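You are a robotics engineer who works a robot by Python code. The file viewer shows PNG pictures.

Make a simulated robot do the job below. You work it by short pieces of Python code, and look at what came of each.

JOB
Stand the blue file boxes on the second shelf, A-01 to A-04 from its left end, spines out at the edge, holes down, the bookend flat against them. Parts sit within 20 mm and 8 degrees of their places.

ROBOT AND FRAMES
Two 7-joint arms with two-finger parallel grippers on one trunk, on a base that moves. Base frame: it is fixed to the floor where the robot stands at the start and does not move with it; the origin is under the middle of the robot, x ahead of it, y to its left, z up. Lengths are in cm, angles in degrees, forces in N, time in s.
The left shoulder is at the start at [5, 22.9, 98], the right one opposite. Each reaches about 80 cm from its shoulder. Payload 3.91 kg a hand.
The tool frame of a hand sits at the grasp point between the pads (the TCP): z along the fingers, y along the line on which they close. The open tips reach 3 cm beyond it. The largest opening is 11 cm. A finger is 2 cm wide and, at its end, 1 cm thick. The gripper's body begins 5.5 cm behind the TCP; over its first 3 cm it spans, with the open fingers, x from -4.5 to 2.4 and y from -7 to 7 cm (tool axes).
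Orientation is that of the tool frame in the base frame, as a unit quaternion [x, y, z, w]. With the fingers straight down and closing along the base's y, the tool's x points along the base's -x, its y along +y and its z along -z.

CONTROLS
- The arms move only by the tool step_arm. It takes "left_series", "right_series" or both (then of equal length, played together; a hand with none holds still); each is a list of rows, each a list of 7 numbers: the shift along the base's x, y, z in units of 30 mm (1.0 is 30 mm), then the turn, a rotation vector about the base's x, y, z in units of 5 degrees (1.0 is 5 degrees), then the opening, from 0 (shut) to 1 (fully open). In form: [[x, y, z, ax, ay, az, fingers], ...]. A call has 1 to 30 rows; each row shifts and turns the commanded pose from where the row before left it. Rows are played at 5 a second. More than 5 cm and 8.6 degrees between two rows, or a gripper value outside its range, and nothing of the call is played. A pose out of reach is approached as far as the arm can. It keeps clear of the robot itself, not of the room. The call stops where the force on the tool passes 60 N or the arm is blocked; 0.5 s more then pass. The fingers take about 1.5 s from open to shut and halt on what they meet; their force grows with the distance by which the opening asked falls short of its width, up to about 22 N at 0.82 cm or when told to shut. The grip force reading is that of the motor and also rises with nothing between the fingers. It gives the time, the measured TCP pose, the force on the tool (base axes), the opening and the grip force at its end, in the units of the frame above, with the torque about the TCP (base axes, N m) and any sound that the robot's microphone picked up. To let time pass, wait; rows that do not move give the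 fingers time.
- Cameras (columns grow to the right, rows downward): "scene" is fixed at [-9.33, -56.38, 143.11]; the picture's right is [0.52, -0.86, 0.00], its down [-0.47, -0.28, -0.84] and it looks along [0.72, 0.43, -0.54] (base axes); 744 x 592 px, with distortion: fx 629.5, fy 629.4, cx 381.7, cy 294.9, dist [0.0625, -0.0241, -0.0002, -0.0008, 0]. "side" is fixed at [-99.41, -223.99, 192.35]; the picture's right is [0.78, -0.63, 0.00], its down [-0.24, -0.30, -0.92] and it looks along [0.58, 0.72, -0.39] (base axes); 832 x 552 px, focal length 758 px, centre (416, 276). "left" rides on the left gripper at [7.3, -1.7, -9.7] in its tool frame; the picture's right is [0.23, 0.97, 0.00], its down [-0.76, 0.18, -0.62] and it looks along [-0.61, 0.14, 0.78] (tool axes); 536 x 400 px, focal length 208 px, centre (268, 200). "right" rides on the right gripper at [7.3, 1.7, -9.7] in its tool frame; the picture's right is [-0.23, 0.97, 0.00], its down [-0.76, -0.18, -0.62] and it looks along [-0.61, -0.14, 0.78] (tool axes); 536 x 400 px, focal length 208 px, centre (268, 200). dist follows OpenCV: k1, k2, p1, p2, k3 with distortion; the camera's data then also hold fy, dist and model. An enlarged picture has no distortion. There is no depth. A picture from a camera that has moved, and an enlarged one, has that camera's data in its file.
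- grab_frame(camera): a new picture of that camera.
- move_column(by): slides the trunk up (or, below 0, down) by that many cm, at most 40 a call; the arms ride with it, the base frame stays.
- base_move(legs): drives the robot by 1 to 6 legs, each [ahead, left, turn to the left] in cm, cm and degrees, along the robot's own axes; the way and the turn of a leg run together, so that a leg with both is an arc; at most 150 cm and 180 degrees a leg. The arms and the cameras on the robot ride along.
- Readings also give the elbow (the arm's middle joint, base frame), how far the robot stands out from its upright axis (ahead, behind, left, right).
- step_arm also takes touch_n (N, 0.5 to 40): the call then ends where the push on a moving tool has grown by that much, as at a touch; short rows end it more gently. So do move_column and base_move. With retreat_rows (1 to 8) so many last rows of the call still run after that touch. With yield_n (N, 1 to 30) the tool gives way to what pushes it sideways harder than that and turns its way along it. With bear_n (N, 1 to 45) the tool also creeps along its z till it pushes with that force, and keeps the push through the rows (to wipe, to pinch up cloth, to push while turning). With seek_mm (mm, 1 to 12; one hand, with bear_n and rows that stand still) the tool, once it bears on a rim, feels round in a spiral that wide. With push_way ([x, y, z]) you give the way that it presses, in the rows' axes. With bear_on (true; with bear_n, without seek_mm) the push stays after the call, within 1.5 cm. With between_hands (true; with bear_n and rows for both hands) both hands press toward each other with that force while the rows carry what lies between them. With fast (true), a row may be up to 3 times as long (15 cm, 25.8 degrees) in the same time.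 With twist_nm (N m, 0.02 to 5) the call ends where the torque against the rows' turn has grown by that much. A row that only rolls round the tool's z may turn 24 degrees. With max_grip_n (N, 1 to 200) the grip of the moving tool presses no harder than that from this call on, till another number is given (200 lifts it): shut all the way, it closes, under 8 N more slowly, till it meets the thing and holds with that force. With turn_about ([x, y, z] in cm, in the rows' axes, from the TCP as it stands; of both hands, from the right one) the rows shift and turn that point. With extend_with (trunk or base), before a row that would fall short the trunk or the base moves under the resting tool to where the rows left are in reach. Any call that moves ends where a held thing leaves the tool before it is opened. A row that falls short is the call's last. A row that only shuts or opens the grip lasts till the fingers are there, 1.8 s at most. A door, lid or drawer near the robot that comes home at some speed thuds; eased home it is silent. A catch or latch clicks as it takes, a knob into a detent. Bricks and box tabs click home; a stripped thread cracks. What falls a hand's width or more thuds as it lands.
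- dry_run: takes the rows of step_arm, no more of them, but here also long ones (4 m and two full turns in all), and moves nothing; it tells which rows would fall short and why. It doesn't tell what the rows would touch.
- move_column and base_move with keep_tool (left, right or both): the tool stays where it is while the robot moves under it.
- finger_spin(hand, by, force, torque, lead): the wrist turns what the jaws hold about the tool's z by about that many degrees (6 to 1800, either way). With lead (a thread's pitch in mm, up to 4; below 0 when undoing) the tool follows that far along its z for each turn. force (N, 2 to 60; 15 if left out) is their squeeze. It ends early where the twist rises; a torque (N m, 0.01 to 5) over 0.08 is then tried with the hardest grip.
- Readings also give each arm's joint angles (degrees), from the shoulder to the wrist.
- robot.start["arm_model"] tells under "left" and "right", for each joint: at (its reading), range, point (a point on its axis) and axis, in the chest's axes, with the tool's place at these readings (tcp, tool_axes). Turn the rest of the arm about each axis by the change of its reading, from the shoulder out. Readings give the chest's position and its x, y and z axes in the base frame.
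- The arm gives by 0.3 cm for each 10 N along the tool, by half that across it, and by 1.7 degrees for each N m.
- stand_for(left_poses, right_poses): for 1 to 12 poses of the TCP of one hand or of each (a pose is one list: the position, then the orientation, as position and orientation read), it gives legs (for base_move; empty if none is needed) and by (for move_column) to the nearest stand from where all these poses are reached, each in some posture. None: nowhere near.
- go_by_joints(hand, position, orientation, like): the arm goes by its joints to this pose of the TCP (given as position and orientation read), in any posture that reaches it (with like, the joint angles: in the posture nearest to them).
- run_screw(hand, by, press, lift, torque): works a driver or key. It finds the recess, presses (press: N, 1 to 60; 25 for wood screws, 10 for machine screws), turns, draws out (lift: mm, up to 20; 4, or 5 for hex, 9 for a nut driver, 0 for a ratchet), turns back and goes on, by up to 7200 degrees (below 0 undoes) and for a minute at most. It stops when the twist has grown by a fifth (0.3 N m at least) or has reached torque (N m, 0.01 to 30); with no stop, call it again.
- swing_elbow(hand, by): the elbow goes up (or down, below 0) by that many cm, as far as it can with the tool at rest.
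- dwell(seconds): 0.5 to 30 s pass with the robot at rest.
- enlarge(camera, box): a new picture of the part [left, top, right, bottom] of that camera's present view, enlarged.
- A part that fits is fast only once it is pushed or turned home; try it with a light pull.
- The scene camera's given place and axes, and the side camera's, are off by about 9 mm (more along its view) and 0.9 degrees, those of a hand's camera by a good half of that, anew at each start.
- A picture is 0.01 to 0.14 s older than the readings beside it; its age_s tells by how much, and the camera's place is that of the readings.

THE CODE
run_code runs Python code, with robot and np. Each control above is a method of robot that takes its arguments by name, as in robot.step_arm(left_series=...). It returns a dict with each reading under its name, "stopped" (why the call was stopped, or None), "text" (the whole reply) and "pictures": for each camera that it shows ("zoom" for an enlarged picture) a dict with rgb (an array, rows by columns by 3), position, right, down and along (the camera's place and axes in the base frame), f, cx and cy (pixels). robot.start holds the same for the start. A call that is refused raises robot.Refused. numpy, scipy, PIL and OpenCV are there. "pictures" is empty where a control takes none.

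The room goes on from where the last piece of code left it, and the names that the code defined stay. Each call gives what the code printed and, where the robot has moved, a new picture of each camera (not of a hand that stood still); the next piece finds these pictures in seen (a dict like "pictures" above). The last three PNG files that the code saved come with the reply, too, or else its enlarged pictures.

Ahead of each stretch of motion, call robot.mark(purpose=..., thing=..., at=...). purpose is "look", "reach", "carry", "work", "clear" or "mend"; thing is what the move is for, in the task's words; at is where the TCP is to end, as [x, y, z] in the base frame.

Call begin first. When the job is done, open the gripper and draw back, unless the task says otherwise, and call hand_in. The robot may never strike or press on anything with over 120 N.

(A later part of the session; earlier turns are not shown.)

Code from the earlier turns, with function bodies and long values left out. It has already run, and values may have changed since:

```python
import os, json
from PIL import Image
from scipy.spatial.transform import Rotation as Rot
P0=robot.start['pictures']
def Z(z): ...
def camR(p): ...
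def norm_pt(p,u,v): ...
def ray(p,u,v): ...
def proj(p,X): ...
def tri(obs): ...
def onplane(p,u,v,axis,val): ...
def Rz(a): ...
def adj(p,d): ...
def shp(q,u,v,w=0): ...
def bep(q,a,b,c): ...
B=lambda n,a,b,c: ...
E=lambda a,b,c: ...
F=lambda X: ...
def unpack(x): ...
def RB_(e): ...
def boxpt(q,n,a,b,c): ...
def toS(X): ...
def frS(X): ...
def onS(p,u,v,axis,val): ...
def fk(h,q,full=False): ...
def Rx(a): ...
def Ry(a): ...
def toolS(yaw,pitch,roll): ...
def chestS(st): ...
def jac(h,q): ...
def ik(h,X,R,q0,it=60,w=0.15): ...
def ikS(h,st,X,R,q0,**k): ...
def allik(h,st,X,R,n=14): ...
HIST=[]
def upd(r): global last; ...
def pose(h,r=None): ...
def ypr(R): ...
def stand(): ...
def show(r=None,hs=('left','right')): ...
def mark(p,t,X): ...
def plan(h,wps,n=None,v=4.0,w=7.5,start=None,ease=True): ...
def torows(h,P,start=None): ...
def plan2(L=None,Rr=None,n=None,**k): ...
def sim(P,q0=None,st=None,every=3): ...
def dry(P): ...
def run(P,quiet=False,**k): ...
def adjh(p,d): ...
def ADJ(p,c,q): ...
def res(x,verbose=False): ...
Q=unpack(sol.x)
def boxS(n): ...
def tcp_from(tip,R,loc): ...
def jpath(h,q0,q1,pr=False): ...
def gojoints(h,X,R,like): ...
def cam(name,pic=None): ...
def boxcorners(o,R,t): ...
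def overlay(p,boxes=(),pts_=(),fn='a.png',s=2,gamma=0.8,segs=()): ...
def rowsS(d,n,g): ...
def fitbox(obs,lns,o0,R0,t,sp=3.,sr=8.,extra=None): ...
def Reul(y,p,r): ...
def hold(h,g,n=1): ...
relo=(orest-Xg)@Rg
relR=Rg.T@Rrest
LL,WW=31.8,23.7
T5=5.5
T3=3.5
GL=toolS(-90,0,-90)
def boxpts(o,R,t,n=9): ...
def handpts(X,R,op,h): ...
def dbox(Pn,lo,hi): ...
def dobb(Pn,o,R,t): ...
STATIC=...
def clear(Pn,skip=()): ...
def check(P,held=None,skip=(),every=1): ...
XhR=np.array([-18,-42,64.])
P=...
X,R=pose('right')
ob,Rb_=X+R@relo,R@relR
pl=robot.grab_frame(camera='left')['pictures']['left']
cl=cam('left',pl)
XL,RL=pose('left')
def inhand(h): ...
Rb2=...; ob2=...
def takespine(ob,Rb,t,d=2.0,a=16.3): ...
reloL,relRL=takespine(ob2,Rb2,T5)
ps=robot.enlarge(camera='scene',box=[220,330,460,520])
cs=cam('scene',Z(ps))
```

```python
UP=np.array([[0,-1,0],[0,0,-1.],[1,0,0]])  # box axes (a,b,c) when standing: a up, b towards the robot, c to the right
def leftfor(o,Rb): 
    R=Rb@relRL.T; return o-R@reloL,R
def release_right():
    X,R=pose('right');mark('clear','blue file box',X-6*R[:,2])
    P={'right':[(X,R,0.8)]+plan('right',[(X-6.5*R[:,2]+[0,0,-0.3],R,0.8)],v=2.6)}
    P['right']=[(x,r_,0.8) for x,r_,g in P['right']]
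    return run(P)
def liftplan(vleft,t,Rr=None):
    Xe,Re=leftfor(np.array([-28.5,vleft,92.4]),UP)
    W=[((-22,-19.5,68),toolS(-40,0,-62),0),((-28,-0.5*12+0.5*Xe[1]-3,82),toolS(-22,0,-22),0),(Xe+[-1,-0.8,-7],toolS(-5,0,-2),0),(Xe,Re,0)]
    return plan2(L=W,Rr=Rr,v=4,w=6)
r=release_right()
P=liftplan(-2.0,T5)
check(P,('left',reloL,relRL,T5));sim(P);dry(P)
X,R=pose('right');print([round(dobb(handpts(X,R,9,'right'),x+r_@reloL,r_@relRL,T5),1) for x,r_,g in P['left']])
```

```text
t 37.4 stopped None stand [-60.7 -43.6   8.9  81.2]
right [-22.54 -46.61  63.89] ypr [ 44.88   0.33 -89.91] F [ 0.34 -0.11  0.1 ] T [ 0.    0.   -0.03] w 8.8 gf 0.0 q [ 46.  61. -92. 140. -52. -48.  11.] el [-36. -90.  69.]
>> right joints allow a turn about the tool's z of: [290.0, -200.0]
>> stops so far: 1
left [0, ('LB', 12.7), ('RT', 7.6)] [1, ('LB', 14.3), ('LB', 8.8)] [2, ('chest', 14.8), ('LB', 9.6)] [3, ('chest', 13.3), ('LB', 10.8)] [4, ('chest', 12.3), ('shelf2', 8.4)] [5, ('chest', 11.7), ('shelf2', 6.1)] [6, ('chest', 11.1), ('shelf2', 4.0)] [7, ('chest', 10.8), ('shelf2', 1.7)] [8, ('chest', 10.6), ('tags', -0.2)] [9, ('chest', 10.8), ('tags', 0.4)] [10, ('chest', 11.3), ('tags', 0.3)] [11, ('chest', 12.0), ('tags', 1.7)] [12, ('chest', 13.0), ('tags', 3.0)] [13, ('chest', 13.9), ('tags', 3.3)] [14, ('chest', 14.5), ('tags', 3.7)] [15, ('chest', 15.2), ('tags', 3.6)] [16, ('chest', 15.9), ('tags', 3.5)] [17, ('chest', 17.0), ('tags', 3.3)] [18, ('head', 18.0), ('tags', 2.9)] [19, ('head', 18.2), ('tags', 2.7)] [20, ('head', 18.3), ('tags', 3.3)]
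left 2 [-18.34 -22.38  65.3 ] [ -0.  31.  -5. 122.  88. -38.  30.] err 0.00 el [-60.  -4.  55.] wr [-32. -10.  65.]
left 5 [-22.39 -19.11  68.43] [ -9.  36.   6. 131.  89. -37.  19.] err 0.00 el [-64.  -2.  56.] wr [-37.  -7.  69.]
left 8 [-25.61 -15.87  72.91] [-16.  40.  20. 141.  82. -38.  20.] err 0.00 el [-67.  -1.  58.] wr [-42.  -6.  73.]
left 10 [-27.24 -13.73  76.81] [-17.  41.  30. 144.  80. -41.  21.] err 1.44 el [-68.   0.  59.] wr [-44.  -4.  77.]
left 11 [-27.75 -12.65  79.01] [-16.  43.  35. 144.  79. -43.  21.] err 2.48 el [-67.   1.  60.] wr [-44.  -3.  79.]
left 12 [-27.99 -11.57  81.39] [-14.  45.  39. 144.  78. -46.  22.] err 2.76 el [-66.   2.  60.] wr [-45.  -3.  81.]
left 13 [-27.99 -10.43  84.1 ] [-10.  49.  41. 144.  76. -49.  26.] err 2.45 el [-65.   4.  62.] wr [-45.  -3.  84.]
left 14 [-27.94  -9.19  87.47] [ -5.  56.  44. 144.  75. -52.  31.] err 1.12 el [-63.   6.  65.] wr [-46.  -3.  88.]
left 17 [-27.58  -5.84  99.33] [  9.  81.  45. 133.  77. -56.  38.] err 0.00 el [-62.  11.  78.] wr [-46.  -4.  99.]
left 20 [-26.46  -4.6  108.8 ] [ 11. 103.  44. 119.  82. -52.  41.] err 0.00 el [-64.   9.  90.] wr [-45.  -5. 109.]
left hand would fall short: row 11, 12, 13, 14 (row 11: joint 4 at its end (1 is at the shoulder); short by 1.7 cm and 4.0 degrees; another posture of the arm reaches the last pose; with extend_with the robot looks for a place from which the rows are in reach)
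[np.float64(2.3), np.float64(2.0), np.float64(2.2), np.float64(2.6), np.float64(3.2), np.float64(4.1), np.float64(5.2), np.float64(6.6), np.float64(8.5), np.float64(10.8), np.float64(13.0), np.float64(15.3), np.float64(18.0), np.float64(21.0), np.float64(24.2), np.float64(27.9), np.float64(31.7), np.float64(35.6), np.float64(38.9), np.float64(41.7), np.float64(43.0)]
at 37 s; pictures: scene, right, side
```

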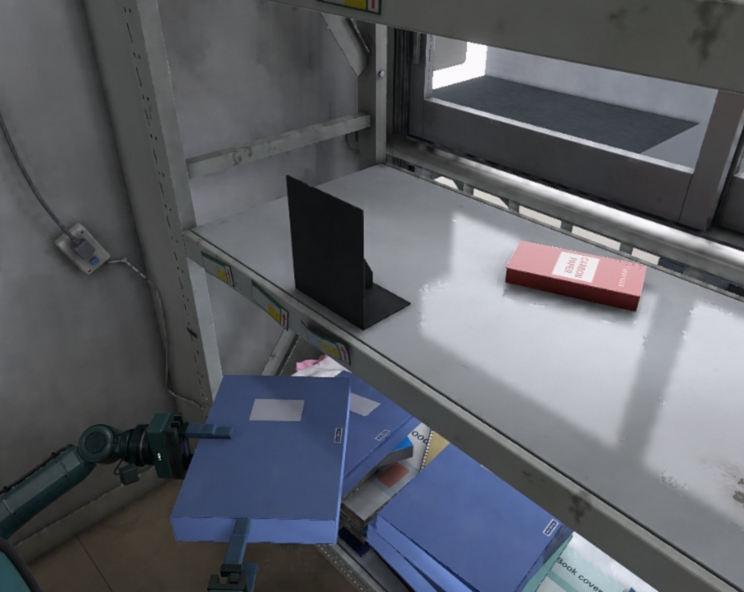

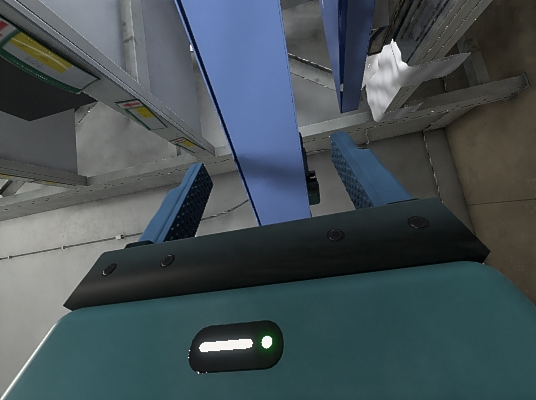

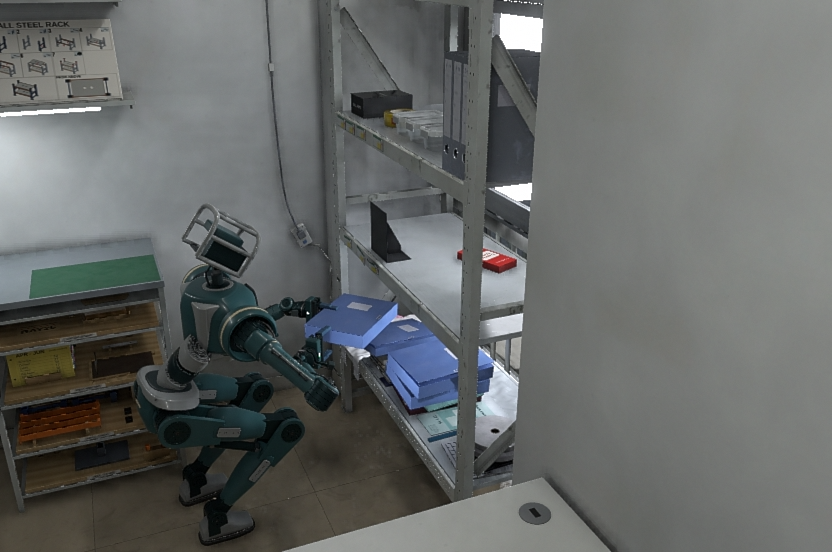

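```python
def liftplan(vleft,t,Rr=None,ue=-27.5):
    Xe,Re=leftfor(np.array([ue,vleft,92.6]),UP)
    W=[((-22,-20.5,65),toolS(-50,0,-55),0),((-26,-15,72),toolS(-52,0,-15),0),((-26,-11.5+0.2*(Xe[1]+4.7),86),toolS(-42,0,0),0),((-27.5,-7+0.6*(Xe[1]+4.7),101),toolS(-18,0,0),0),(Xe,Re,0)]
    return plan2(L=W,Rr=Rr,v=4,w=7)
P=liftplan(-2.0,T5)
check(P,('left',reloL,relRL,T5));sim(P);dry(P)
X,R=pose('right');print([float(round(dobb(handpts(X,R,9,'right'),x+r_@reloL,r_@relRL,T5),1)) for x,r_,g in P['left']])
```

```text
left [0, ('LB', 12.6), ('RT', 7.5)] [1, ('LB', 13.8), ('LB', 8.4)] [2, ('knees', 14.1), ('LB', 9.0)] [3, ('chest', 14.0), ('LB', 9.8)] [4, ('chest', 13.4), ('knees', 9.4)] [5, ('chest', 13.3), ('shelf2', 8.2)] [6, ('chest', 13.5), ('shelf2', 6.5)] [7, ('knees', 13.8), ('tags', 5.1)] [8, ('knees', 14.6), ('tags', 4.7)] [9, ('chest', 15.6), ('tags', 4.1)] [10, ('chest', 16.6), ('tags', 3.8)] [11, ('chest', 17.2), ('tags', 5.0)] [12, ('chest', 17.4), ('tags', 5.2)] [13, ('chest', 17.8), ('tags', 5.7)] [14, ('chest', 18.2), ('tags', 5.8)] [15, ('head', 18.3), ('tags', 5.2)] [16, ('chest', 18.1), ('tags', 4.4)] [17, ('chest', 17.7), ('tags', 4.0)] [18, ('chest', 17.6), ('tags', 3.7)] [19, ('chest', 18.2), ('tags', 3.3)] [20, ('head', 18.6), ('tags', 2.6)] [21, ('head', 18.6), ('tags', 2.1)] [22, ('head', 18.7), ('tags', 2.9)]
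left 2 [-18.24 -23.04  63.95] [  1.  29.  -5. 118.  95. -43.  18.] err 0.00 el [-59.  -5.  54.] wr [-31.  -9.  64.]
left 5 [-22.06 -20.44  65.03] [ -6.  31.   4. 122. 102. -50.  -4.] err 0.00 el [-62.  -5.  55.] wr [-34.  -6.  65.]
left 8 [-24.76 -17.71  67.52] [ -9.  31.  14. 125. 107. -57. -22.] err 0.00 el [-64.  -4.  55.] wr [-37.  -3.  67.]
left 11 [-26.   -14.92  72.18] [ -5.  33.  22. 127. 110. -63. -33.] err 0.00 el [-63.  -3.  55.] wr [-38.   0.  72.]
left 14 [-26.   -12.15  83.3 ] [  7.  44.  29. 131. 105. -60. -20.] err 0.00 el [-59.   2.  60.] wr [-40.   1.  83.]
left 17 [-26.89  -8.88  94.71] [ 20.  63.  32. 131.  95. -56.   6.] err 0.00 el [-58.   9.  70.] wr [-44.   0.  95.]
left 20 [-27.    -5.83 104.75] [ 29.  94.  25. 123.  88. -48.  31.] err 0.00 el [-64.  10.  85.] wr [-46.  -3. 105.]
left 22 [-25.46  -4.6  109.  ] [ 23. 111.  26. 117.  85. -43.  43.] err 0.00 el [-67.   8.  93.] wr [-44.  -5. 109.]
every row is in reach
[1.9, 1.1, 0.4, -0.3, -0.5, -0.1, 1.1, 2.2, 3.2, 4.6, 6.3, 8.3, 10.7, 13.9, 16.2, 19.2, 22.7, 26.6, 30.7, 34.7, 38.5, 41.8, 43.1]
at 37 s; pictures: scene, side
```

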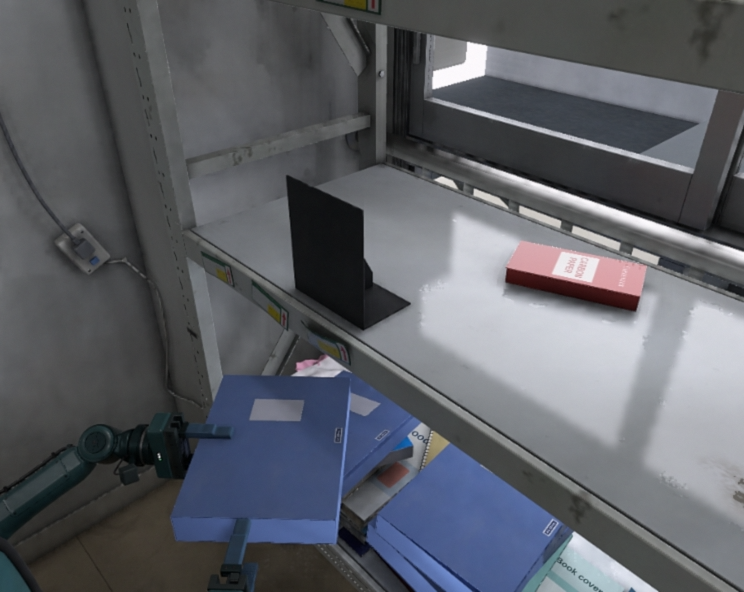

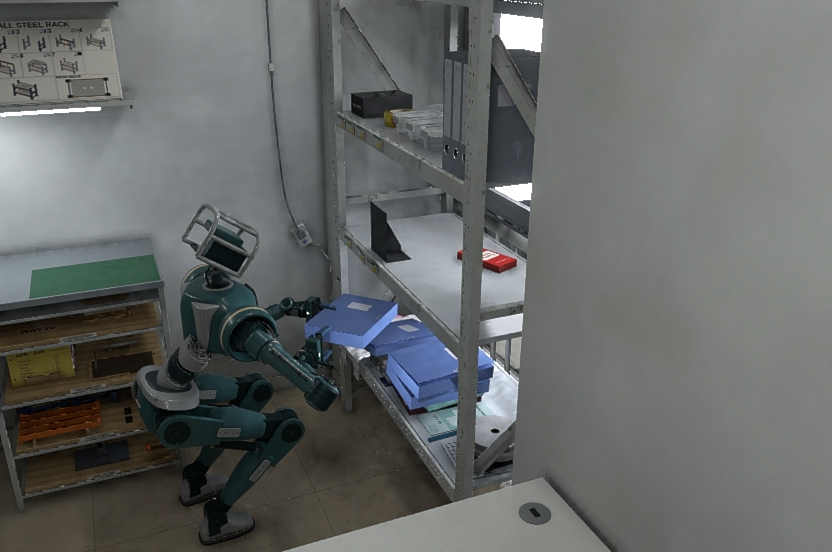

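```python
def liftplan(vleft,t,Rr=None,ue=-27.5):
    Xe,Re=leftfor(np.array([ue,vleft,92.6]),UP)
    W=[((-21,-17,65),toolS(-46,0,-60),0),((-26,-13,72),toolS(-50,0,-15),0),((-26,-11+0.2*(Xe[1]+4.7),86),toolS(-42,0,0),0),((-27.5,-7+0.6*(Xe[1]+4.7),101),toolS(-18,0,0),0),(Xe,Re,0)]
    return plan2(L=W,Rr=Rr,v=4,w=7)
def checkmin(P,held,skip=()):
    p=P[held[0]];c=[clear(boxpts(x+r@held[1],r@held[2],held[3]),skip) for x,r,g in p];hc=[clear(handpts(x,r,held[3],held[0]),skip) for x,r,g in p]
    print('box',min(c,key=lambda a:a[1]),'hand',min(hc,key=lambda a:a[1]))
P=liftplan(-2.0,T5);checkmin(P,('left',reloL,relRL,T5))
dd=[float(round(dobb(handpts(X,R,9,'right'),x+r_@reloL,r_@relRL,T5),1)) for x,r_,g in P['left']];print(dd)
d=dry(P)
if min(dd)>1.8 and 'every row' in d['text']:
    mark('carry','blue file box A-01',P['left'][-1][0]);r=run(P)
    X,R=pose('left');ob,Rb_=X+R@reloL,R@relRL
    ps=robot.grab_frame(camera='scene')['pictures']['scene'];cs=cam('scene',ps);overlay(cs,[(ob,Rb_,T5)],s=1.5)
```

```text
box ('tags', 2.1) hand ('LB', 12.6)
[2.4, 2.8, 3.0, 3.0, 3.1, 3.6, 4.3, 5.4, 6.7, 8.1, 9.6, 11.6, 13.9, 16.3, 18.6, 22.0, 25.9, 30.1, 34.3, 38.3, 41.7, 43.1]
every row is in reach
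t 42.3 stopped None stand [-60.8 -43.7   8.9  81. ]
left [-25.36  -4.59 109.24] ypr [-0.33  0.17 -0.51] F [ 0.2   0.78 -2.6 ] T [-0.    0.16 -0.02] w 5.49 gf 22.2 q [ 19. 110.  31. 116.  85. -44.  42.] el [-66.   8.  92.]
>> left joints allow a turn about the tool's z of: [210.0, -130.0]
>> stops so far: 1
at 42 s; pictures: scene, left, side, a.png
```

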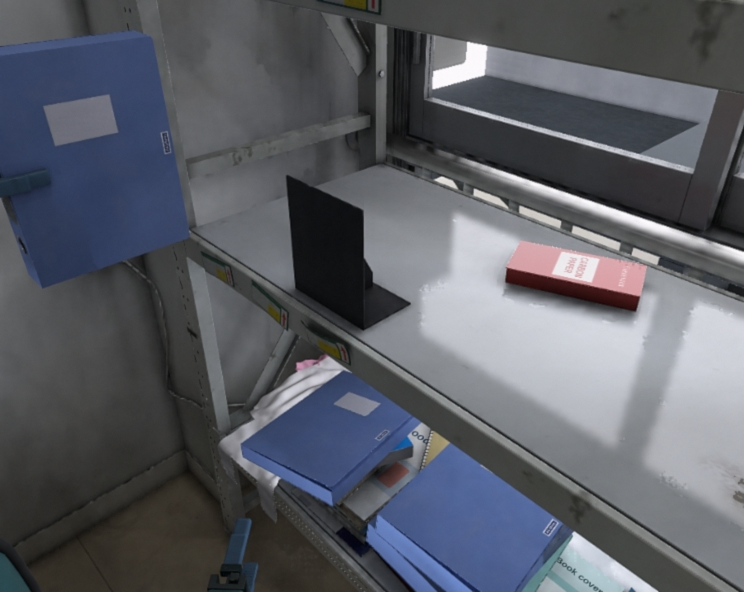

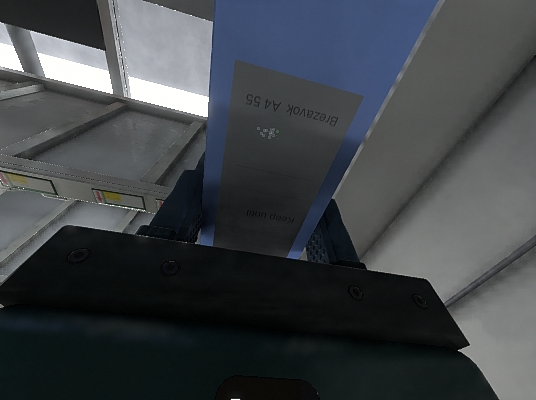

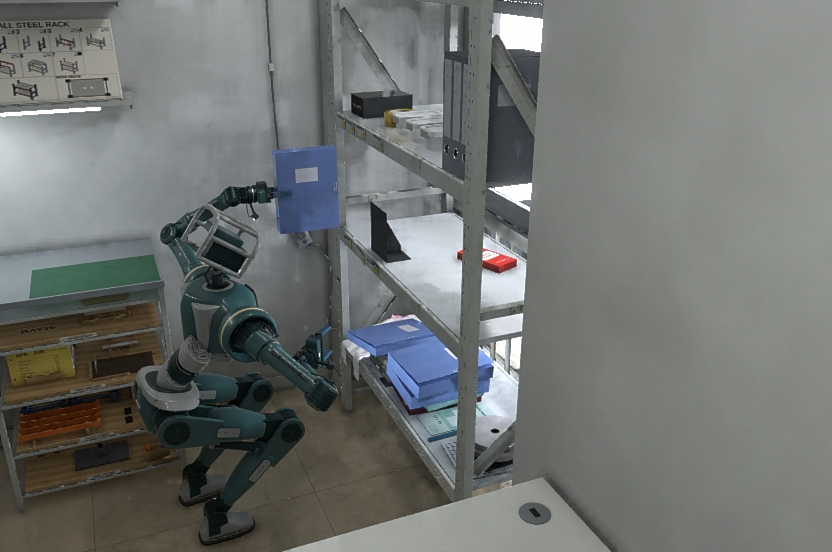

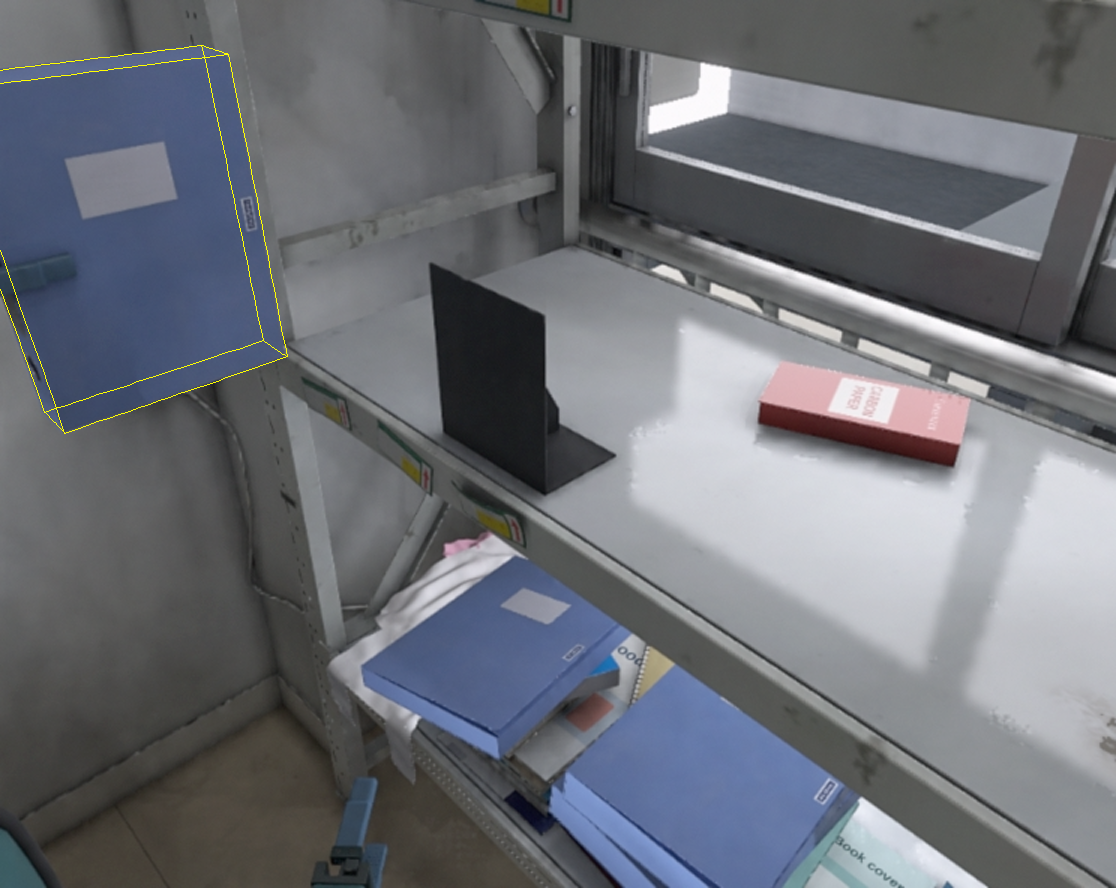

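```python
zz=robot.enlarge(camera='left',box=[290,0,536,270]);cl=cam('left',Z(zz))
overlay(cl,segs=[((-1.2,0.1,100),(-1.2,0.1,190)),((1.6,0.1,100),(1.6,0.1,190)),((-1.2,1.1,100),(-1.2,1.1,190))],s=2)
print(Rot.from_matrix(relRL@GL).as_rotvec(degrees=True), Rot.from_matrix(Rb_@UP.T).as_rotvec(degrees=True),ob)
zs=robot.enlarge(camera='side',box=[250,130,400,250]);overlay(cam('side',Z(zs)),[(ob,Rb_,T5)],segs=[((-1.2,0.1,80),(-1.2,0.1,130)),((-1.2,0,90.2),(-1.2,-50,90.2)),((0,0,90.2),(40,0,90.2))],fn='b.png',s=1.3)
```

```text
[ 0.13 -0.28  0.11] [-0.41 -0.1  -0.46] [-27.35  -2.1   92.82]
at 42 s; pictures: a.png, b.png
```

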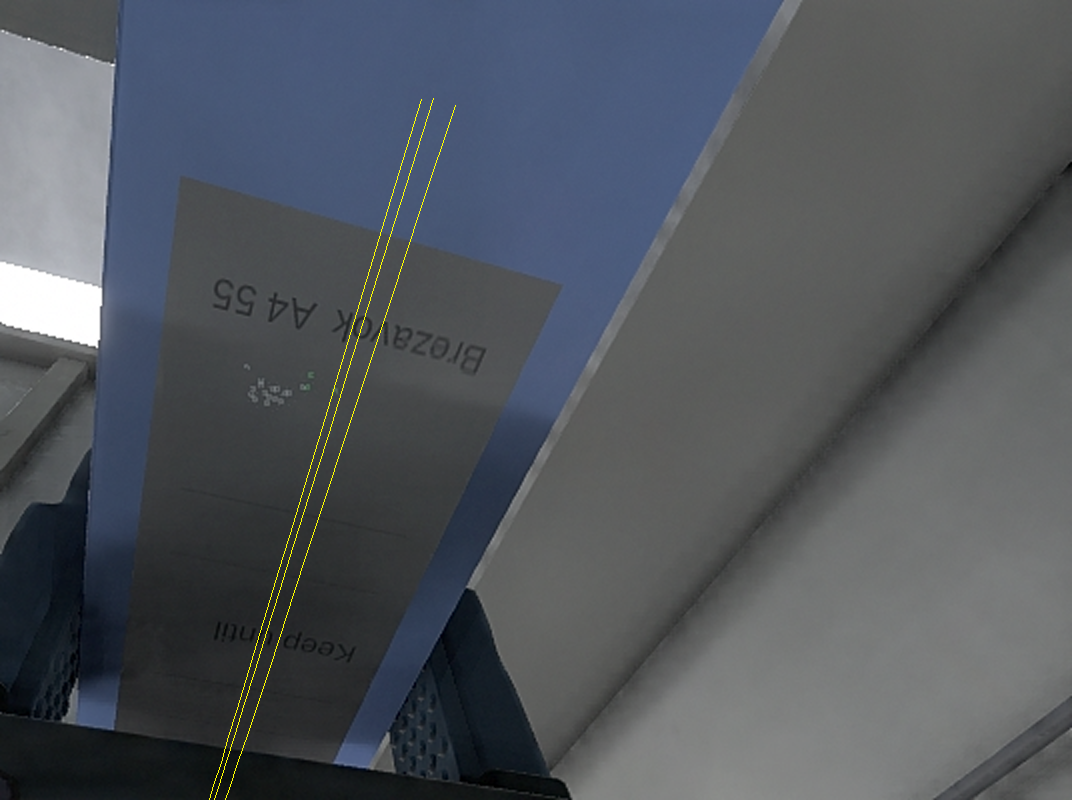

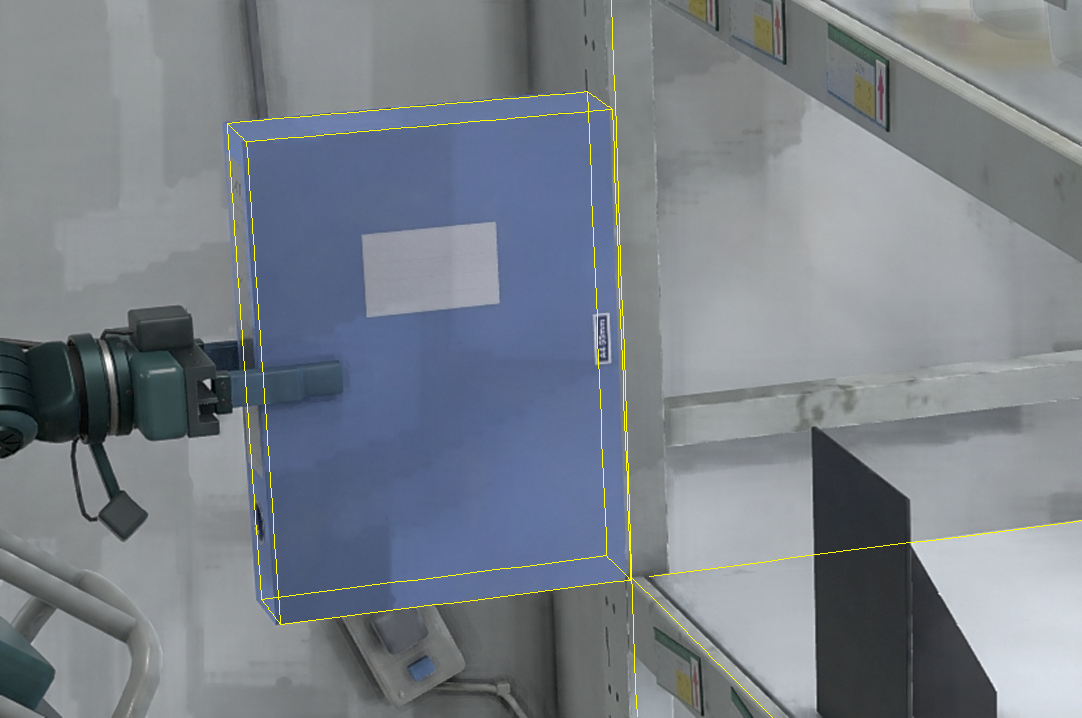

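```python
pl0=[r['pictures']['left'] for r in HIST if 'left' in r.get('pictures',{})]
print(len(pl0),[toS(p['position']) for p in pl0])
SEG=[((-1.2,0.1,20),(-1.2,0.1,140)),((1.6,0.1,20),(1.6,0.1,140)),((-1.2,0,90.2),(-1.2,-60,90.2)),((-1.2,0,84.7),(-1.2,-60,84.7)),((-1.2,0,132),(-1.2,-60,132))]
overlay(cam('left',pl0[0]),segs=SEG,s=2)
zz=robot.enlarge(camera='right',box=[0,0,450,240]);overlay(cam('right',Z(zz)),segs=SEG,s=2,fn='b.png')
```

```text
0 []
Traceback (most recent call last):
  File "code40", line 5, in <module>
    overlay(cam('left',pl0[0]),segs=SEG,s=2)
                       ~~~^^^
IndexError: list index out of range
at 42 s; pictures: none, as the robot has not moved
```

```python
print(sorted(os.listdir('.'))[-70:])
zz=robot.enlarge(camera='right',box=[0,0,450,240]);overlay(cam('right',Z(zz)),segs=SEG,s=2,fn='b.png')
overlay(cam('left',P0['left']),segs=SEG,s=2,fn='a.png')
```

```text
['.link', '.mark', '.new', '.shown', 'a.png', 'b.png', 'now.json', 'pics', 'printed.txt']
at 42 s; pictures: b.png, a.png
```

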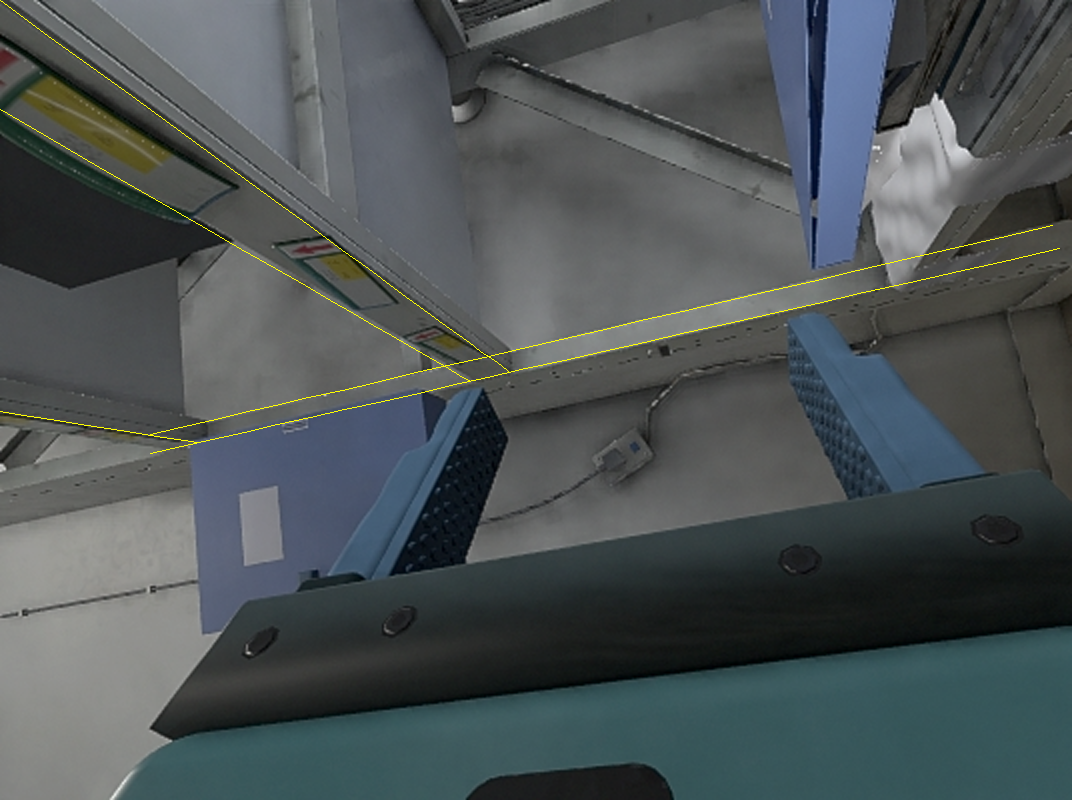

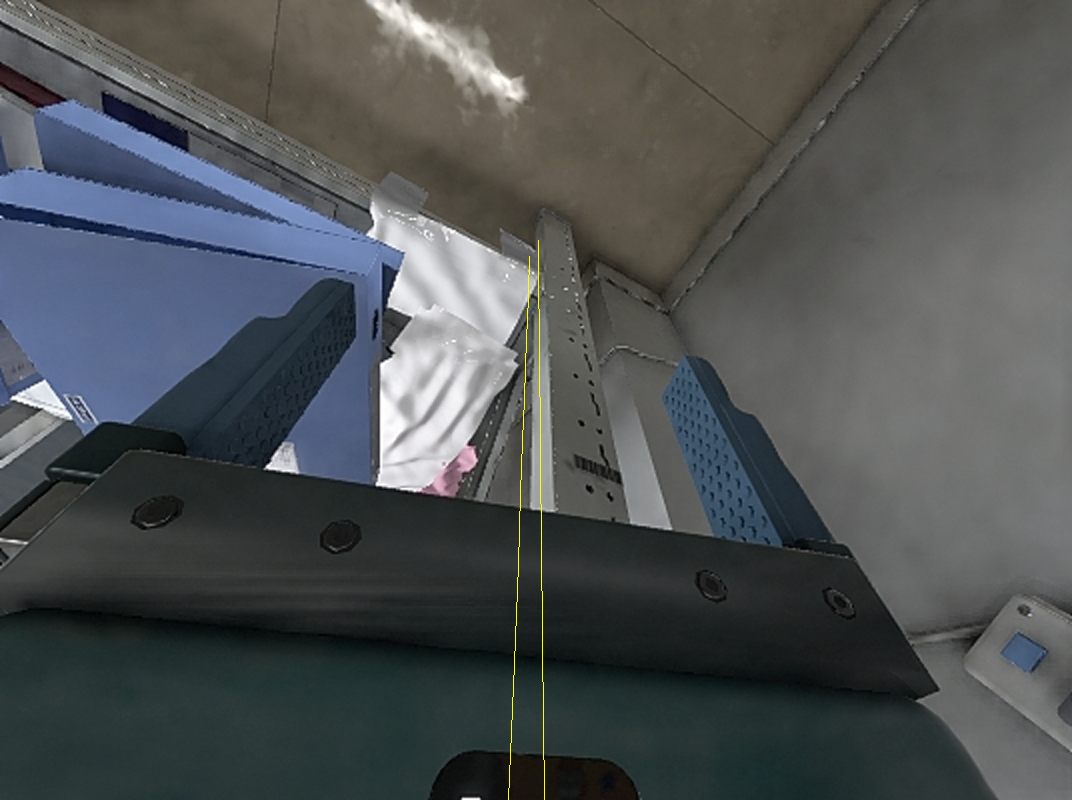

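```python
print(sorted(os.listdir('pics')))
f=[x for x in sorted(os.listdir('pics')) if 'left' in x]
print(Image.open('pics/'+f[2]).info)
```

```text
['000_left.json', '000_left.png', '000_right.json', '000_right.png', '000_scene.json', '000_scene.png', '000_side.json', '000_side.png', '001_left.json', '001_left.png', '001_right.json', '001_right.png', '001_scene.json', '001_scene.png', '001_side.json', '001_side.png', '002_zoom.json', '002_zoom.png', '003_zoom.json', '003_zoom.png', '004_zoom.json', '004_zoom.png', '005_zoom.json', '005_zoom.png', '006_zoom.json', '006_zoom.png', '007_zoom.json', '007_zoom.png', '008_zoom.json', '008_zoom.png', '009_zoom.json', '009_zoom.png', '010_zoom.json', '010_zoom.png', '011_zoom.json', '011_zoom.png', '012_zoom.json', '012_zoom.png', '013_zoom.json', '013_zoom.png', '014_zoom.json', '014_zoom.png', '015_zoom.json', '015_zoom.png', '016_zoom.json', '016_zoom.png', '017_zoom.json', '017_zoom.png', '018_zoom.json', '018_zoom.png', '019_zoom.json', '019_zoom.png', '020_zoom.json', '020_zoom.png', '021_zoom.json', '021_zoom.png', '022_zoom.json', '022_zoom.png', '025_left.json', '025_left.png', '025_right.json', '025_right.png', '025_scene.json', '025_scene.png', '025_side.json', '025_side.png', '027_left.json', '027_left.png', '027_right.json', '027_right.png', '027_scene.json', '027_scene.png', '027_side.json', '027_side.png', '029_left.json', '029_left.png', '029_right.json', '029_right.png', '029_scene.json', '029_scene.png', '029_side.json', '029_side.png', '030_zoom.json', '030_zoom.png', '031_zoom.json', '031_zoom.png', '034_left.json', '034_left.png', '034_right.json', '034_right.png', '034_scene.json', '034_scene.png', '034_side.json', '034_side.png', '037_left.json', '037_left.png', '037_right.json', '037_right.png', '037_scene.json',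 '037_scene.png', '037_side.json', '037_side.png', '039_left.json', '039_left.png', '040_zoom.json', '040_zoom.png', '041_left.json', '041_left.png', '041_right.json', '041_right.png', '041_scene.json', '041_scene.png', '041_side.json', '041_side.png', '043_left.json', '043_left.png', '044_zoom.json', '044_zoom.png', '045_left.json', '045_left.png', '045_right.json', '045_right.png', '045_scene.json', '045_scene.png', '045_side.json', '045_side.png', '047_left.json', '047_left.png', '048_zoom.json', '048_zoom.png', '049_left.json', '049_left.png', '049_right.json', '049_right.png', '049_scene.json', '049_scene.png', '049_side.json', '049_side.png', '051_left.json', '051_left.png', '051_right.json', '051_right.png', '051_scene.json', '051_scene.png', '051_side.json', '051_side.png', '053_left.json', '053_left.png', '054_zoom.json', '054_zoom.png', '055_left.json', '055_left.png', '055_right.json', '055_right.png', '055_scene.json', '055_scene.png', '055_side.json', '055_side.png', '058_left.json', '058_left.png', '059_left.json', '059_left.png', '059_right.json', '059_right.png', '059_scene.json', '059_scene.png', '059_side.json', '059_side.png', '060_zoom.json', '060_zoom.png', '061_zoom.json', '061_zoom.png', '063_left.json', '063_left.png', '063_right.json', '063_right.png', '063_scene.json', '063_scene.png', '063_side.json', '063_side.png', '065_zoom.json', '065_zoom.png', '066_left.json', '066_left.png', '067_left.json', '067_left.png', '067_right.json', '067_right.png', '067_scene.json', '067_scene.png', '067_side.json', '067_side.png', '069_zoom.json', '069_zoom.png', '070_left.json', '070_left.png', '070_right.json', '070_right.png', '070_scene.json', '070_scene.png', '070_side.json', '070_side.png', '073_left.json', '073_left.png', '073_right.json', '073_right.png',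 '073_scene.json', '073_scene.png', '073_side.json', '073_side.png', '075_left.json', '075_left.png', '075_right.json', '075_right.png', '075_scene.json', '075_scene.png', '075_side.json', '075_side.png', '078_scene.json', '078_scene.png', '079_left.json', '079_left.png', '079_right.json', '079_right.png', '079_scene.json', '079_scene.png', '079_side.json', '079_side.png', '080_zoom.json', '080_zoom.png', '081_zoom.json', '081_zoom.png', '082_zoom.json', '082_zoom.png']
Traceback (most recent call last):
  File "code42", line 4, in <module>
    print(Image.open('pics/'+f[2]).info)
          ~~~~~~~~~~^^^^^^^^^^^^^^
PIL.UnidentifiedImageError: cannot identify image file 'pics/001_left.json'
at 42 s; pictures: none, as the robot has not moved
```

```python
def loadpic(n):
    j=json.load(open('pics/%s.json'%n));p={k:(np.array(v) if isinstance(v,list) else v) for k,v in j.items()};p['rgb']=np.array(Image.open('pics/%s.png'%n).convert('RGB'));return p
pa=loadpic('029_left');pb=loadpic('027_left');pc=loadpic('067_left');print(pa.keys())
def crop(p,box,s):
    q=dict(p);l,t,r_,b=box;q['rgb']=p['rgb'][t:b,l:r_];q['cx']=p['cx']-l;q['cy']=p['cy']-t;return q
ca=crop(pa,(0,180,536,360),2);cb=crop(pb,(240,120,400,280),5);cc=crop(pc,(0,0,200,290),3)
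overlay(cam('left',ca),segs=SEG,s=2,fn='a.png');overlay(cam('left',cb),segs=SEG,s=5,fn='b.png');overlay(cam('left',cc),segs=SEG,s=3,fn='c.png')
```

```text
dict_keys(['position', 'right', 'down', 'along', 'f', 'cx', 'cy', 'age_s', 'rgb'])
at 42 s; pictures: a.png, b.png, c.png
```

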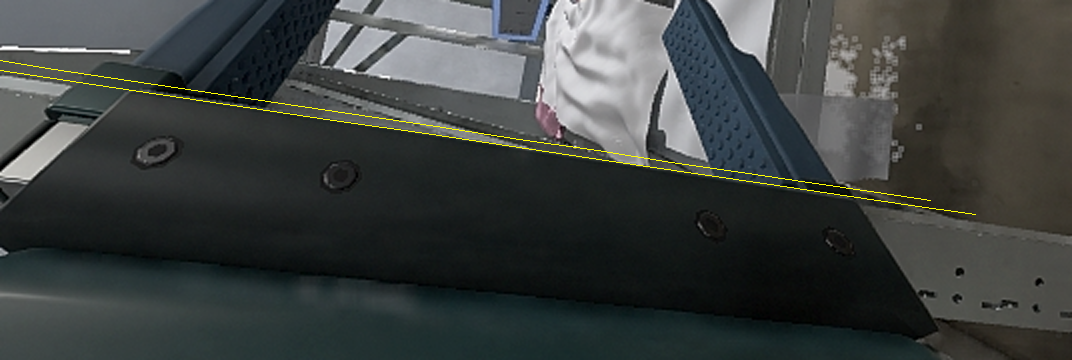

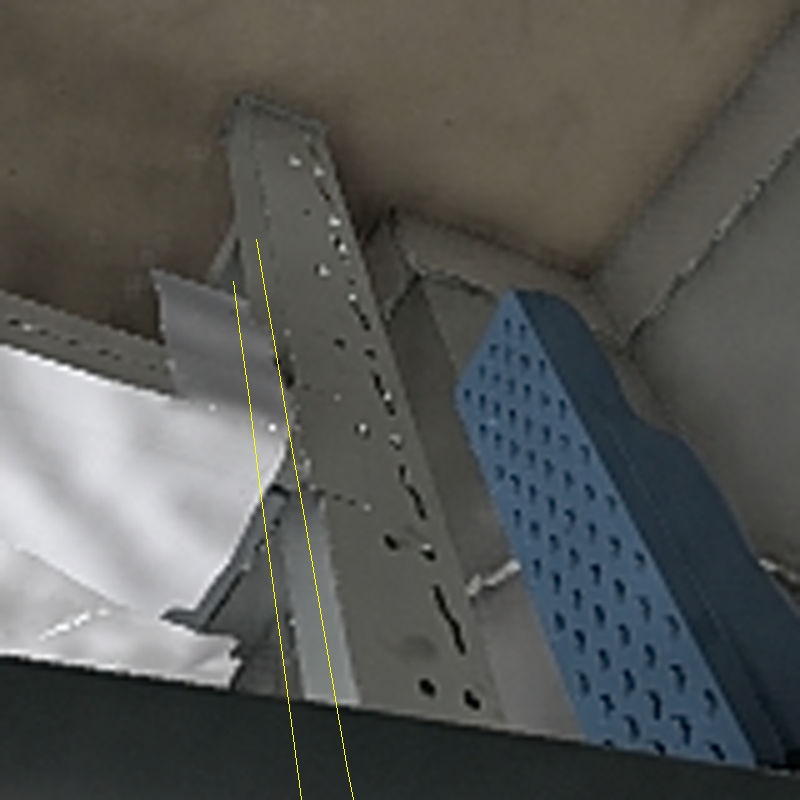

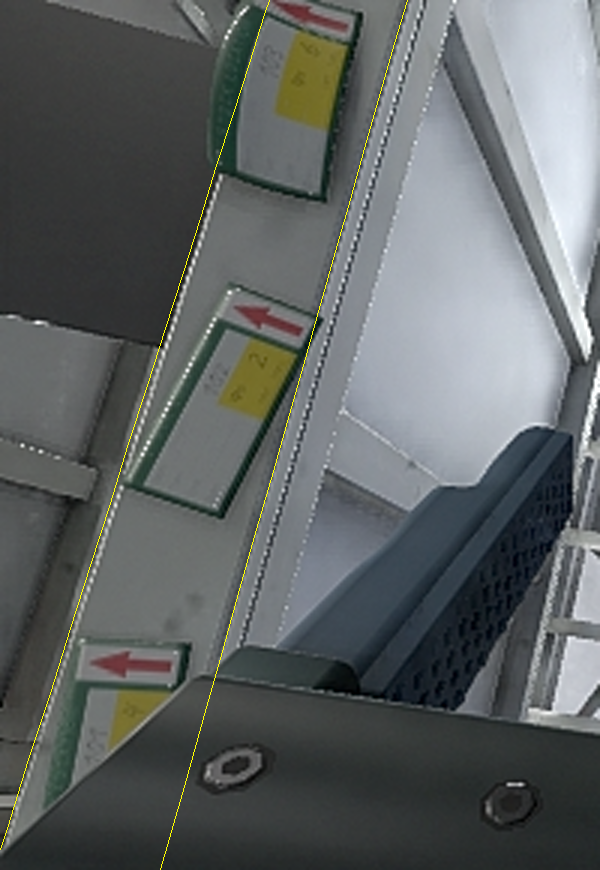

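```python
def px(u,v,s): return (u+.5)/s-.5,(v+.5)/s-.5
print(onS(cam('left',cb),*px(358,700,5),0,-1.2),onS(cam('left',cb),*px(328,520,5),0,-1.2),onS(cam('left',cb),*px(305,697,5),0,2))
print(onS(cam('left',ca),*px(30,92,2),0,-1.2),onS(cam('left',P0['left']),*px(555,508,2),0,-1.2))
```

```text
[-1.2   0.95 48.68] [-1.2   1.16 40.61] [ 2.    1.07 46.39]
[-1.2   0.89 75.48] [-1.2   1.09 69.71]
at 42 s; pictures: none, as the robot has not moved
```

```python
STATIC['post']=([-1.1,0.8,0],[2.0,7.5,200]);STATIC['bar']=([0,1.3,98.6],[46,4,101.6])
def cleanrel(relR):
    rv=Rot.from_matrix(relR@GL).as_rotvec();return Rot.from_rotvec([0,rv[1],0]).as_matrix()@GL.T
relRL=cleanrel(relRL);reloL[1]=T5/2
Xa,Ra=leftfor(np.array([-18,-1.4,92.3]),UP);Xb,_=leftfor(np.array([0,-1.3,91.0]),UP)
P=plan2(L=[(Xa,Ra,0),(Xb,Ra,0)],v=3);check(P,('left',reloL,relRL,T5));d=dry(P)
mark('carry','blue file box A-01',Xb+[0,0,-1])
r=run(P)
X,R=pose('left');ob,Rb_=X+R@reloL,R@relRL;print(ob,Rot.from_matrix(Rb_@UP.T).as_rotvec(degrees=True))
ps=robot.enlarge(camera='scene',box=[110,10,400,290]);overlay(cam('scene',Z(ps)),[(ob,Rb_,T5)],s=1.5)
```

```text
left [0, ('head', 19.5), ('shelf2', 2.8)] [1, ('post', 17.2), ('post', 2.4)] [2, ('post', 14.5), ('post', 2.3)] [3, ('post', 11.7), ('shelf2', 2.1)] [4, ('post', 9.0), ('shelf2', 1.9)] [5, ('post', 6.3), ('shelf2', 1.7)] [6, ('post', 3.7), ('shelf2', 1.5)] [7, ('post', 1.4), ('shelf2', 1.3)] [8, ('post', 1.2), ('shelf2', 1.1)] [9, ('post', 0.7), ('shelf2', 0.9)] [10, ('post', 0.7), ('shelf2', 0.8)]
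every row is in reach
t 44.9 stopped None stand [-60.9 -43.8   8.9  81.2]
left [  1.92  -4.1  107.26] ypr [0.25 0.54 0.34] F [-0.66 -0.6  -1.7 ] T [0.   0.19 0.01] w 5.49 gf 21.6 q [-39. 141.  53.  69.  81. -18.  42.] el [-46.   0. 100.]
>> left joints allow a turn about the tool's z of: [210.0, -140.0]
>> stops so far: 1
[-0.2  -1.26 90.89] [0.34 0.26 0.25]
at 45 s; pictures: scene, left, side, a.png
```

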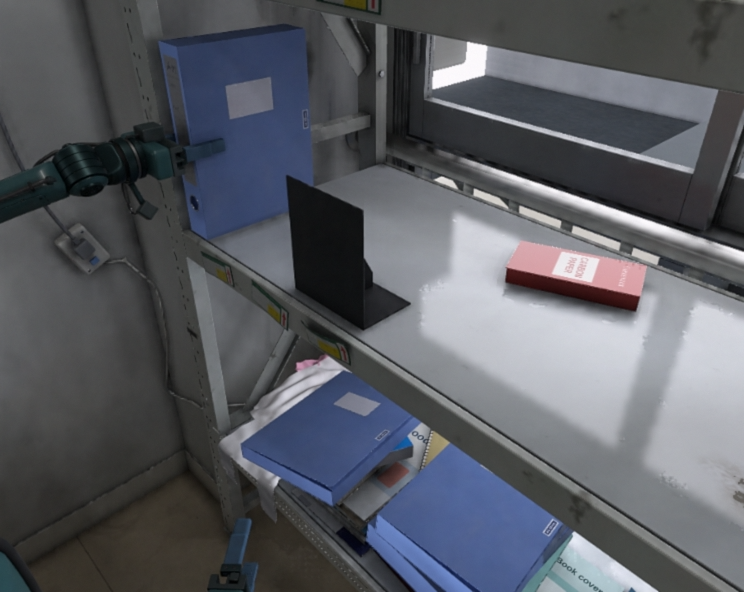

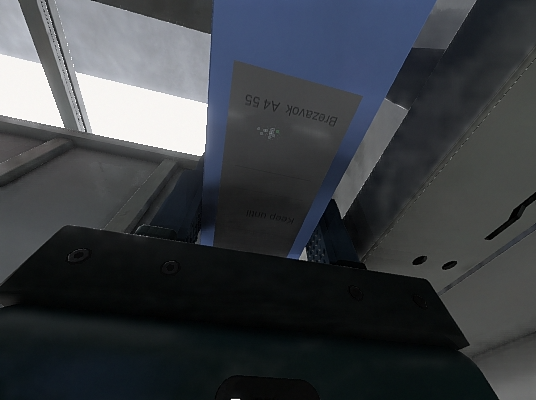

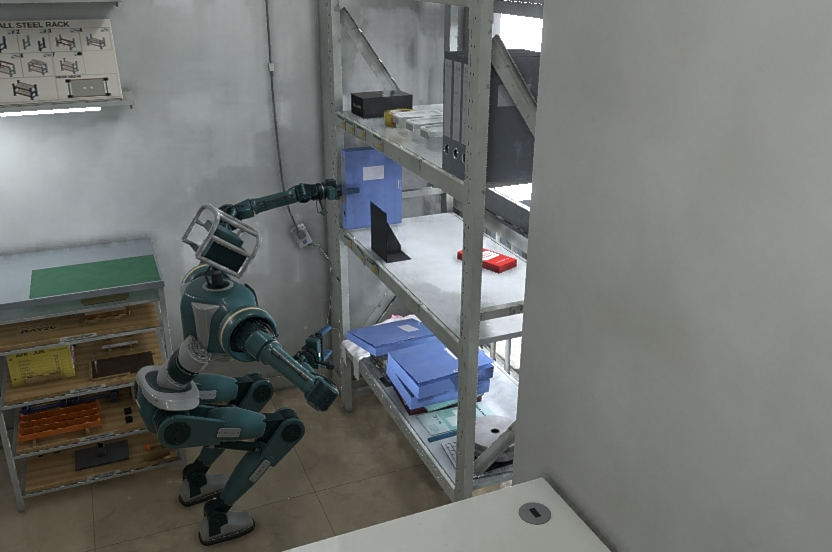

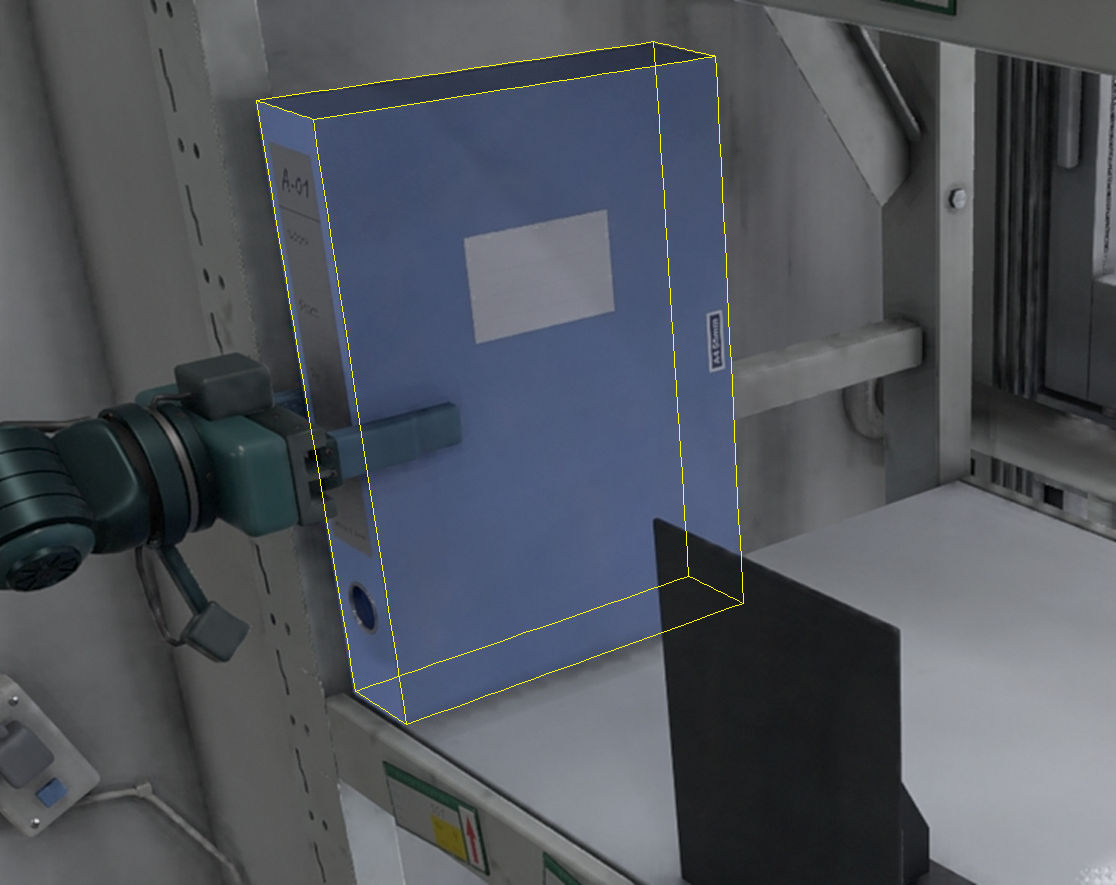

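```python
def setdown(u,v,zlow=89.2,tn=3.5,Rb=None):
    Rb=UP if Rb is None else Rb
    X1,R1=leftfor(np.array([u,v,90.6]),Rb);X2,_=leftfor(np.array([u,v,zlow]),Rb)
    P={'left':[(X1,R1,0)]+[(X1+(X2-X1)*s,R1,0) for s in np.linspace(0,1,8)[1:]]}
    r=run(P,touch_n=tn);X,R=pose('left');ob,Rb_=X+R@reloL,R@relRL;print('box',ob,Rot.from_matrix(Rb_@UP.T).as_rotvec(degrees=True));return ob,Rb_
ob,Rb_=setdown(0.1,-1.3)
ps=robot.enlarge(camera='scene',box=[150,170,300,290]);overlay(cam('scene',Z(ps)),[(ob,Rb_,T5)],s=1.3)
```

```text
t 46.6 stopped stopped in row 6 (left hand): the force on the tool changed by as much as was asked; the commanded pose now lies on the row's line, as far along as the tool got stand [-60.9 -43.8   8.9  81.2]
left [  2.    -4.2  106.48] ypr [-0.41 -0.05  0.25] F [0.82 0.02 0.1 ] T [-0.01  0.09  0.06] w 5.49 gf 21.8 q [-40. 140.  53.  71.  77. -17.  46.] el [-46.   1.  99.]
>> left joints allow a turn about the tool's z of: [230.0, -140.0]
>> stops so far: 1
>> stopped in row 6 (left hand): the force on the tool changed by as much as was asked; the commanded pose now lies on the row's line, as far along as the tool got
box [ 0.08 -1.37 90.09] [ 0.25 -0.32 -0.41]
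at 47 s; pictures: scene, left, side, a.png
```

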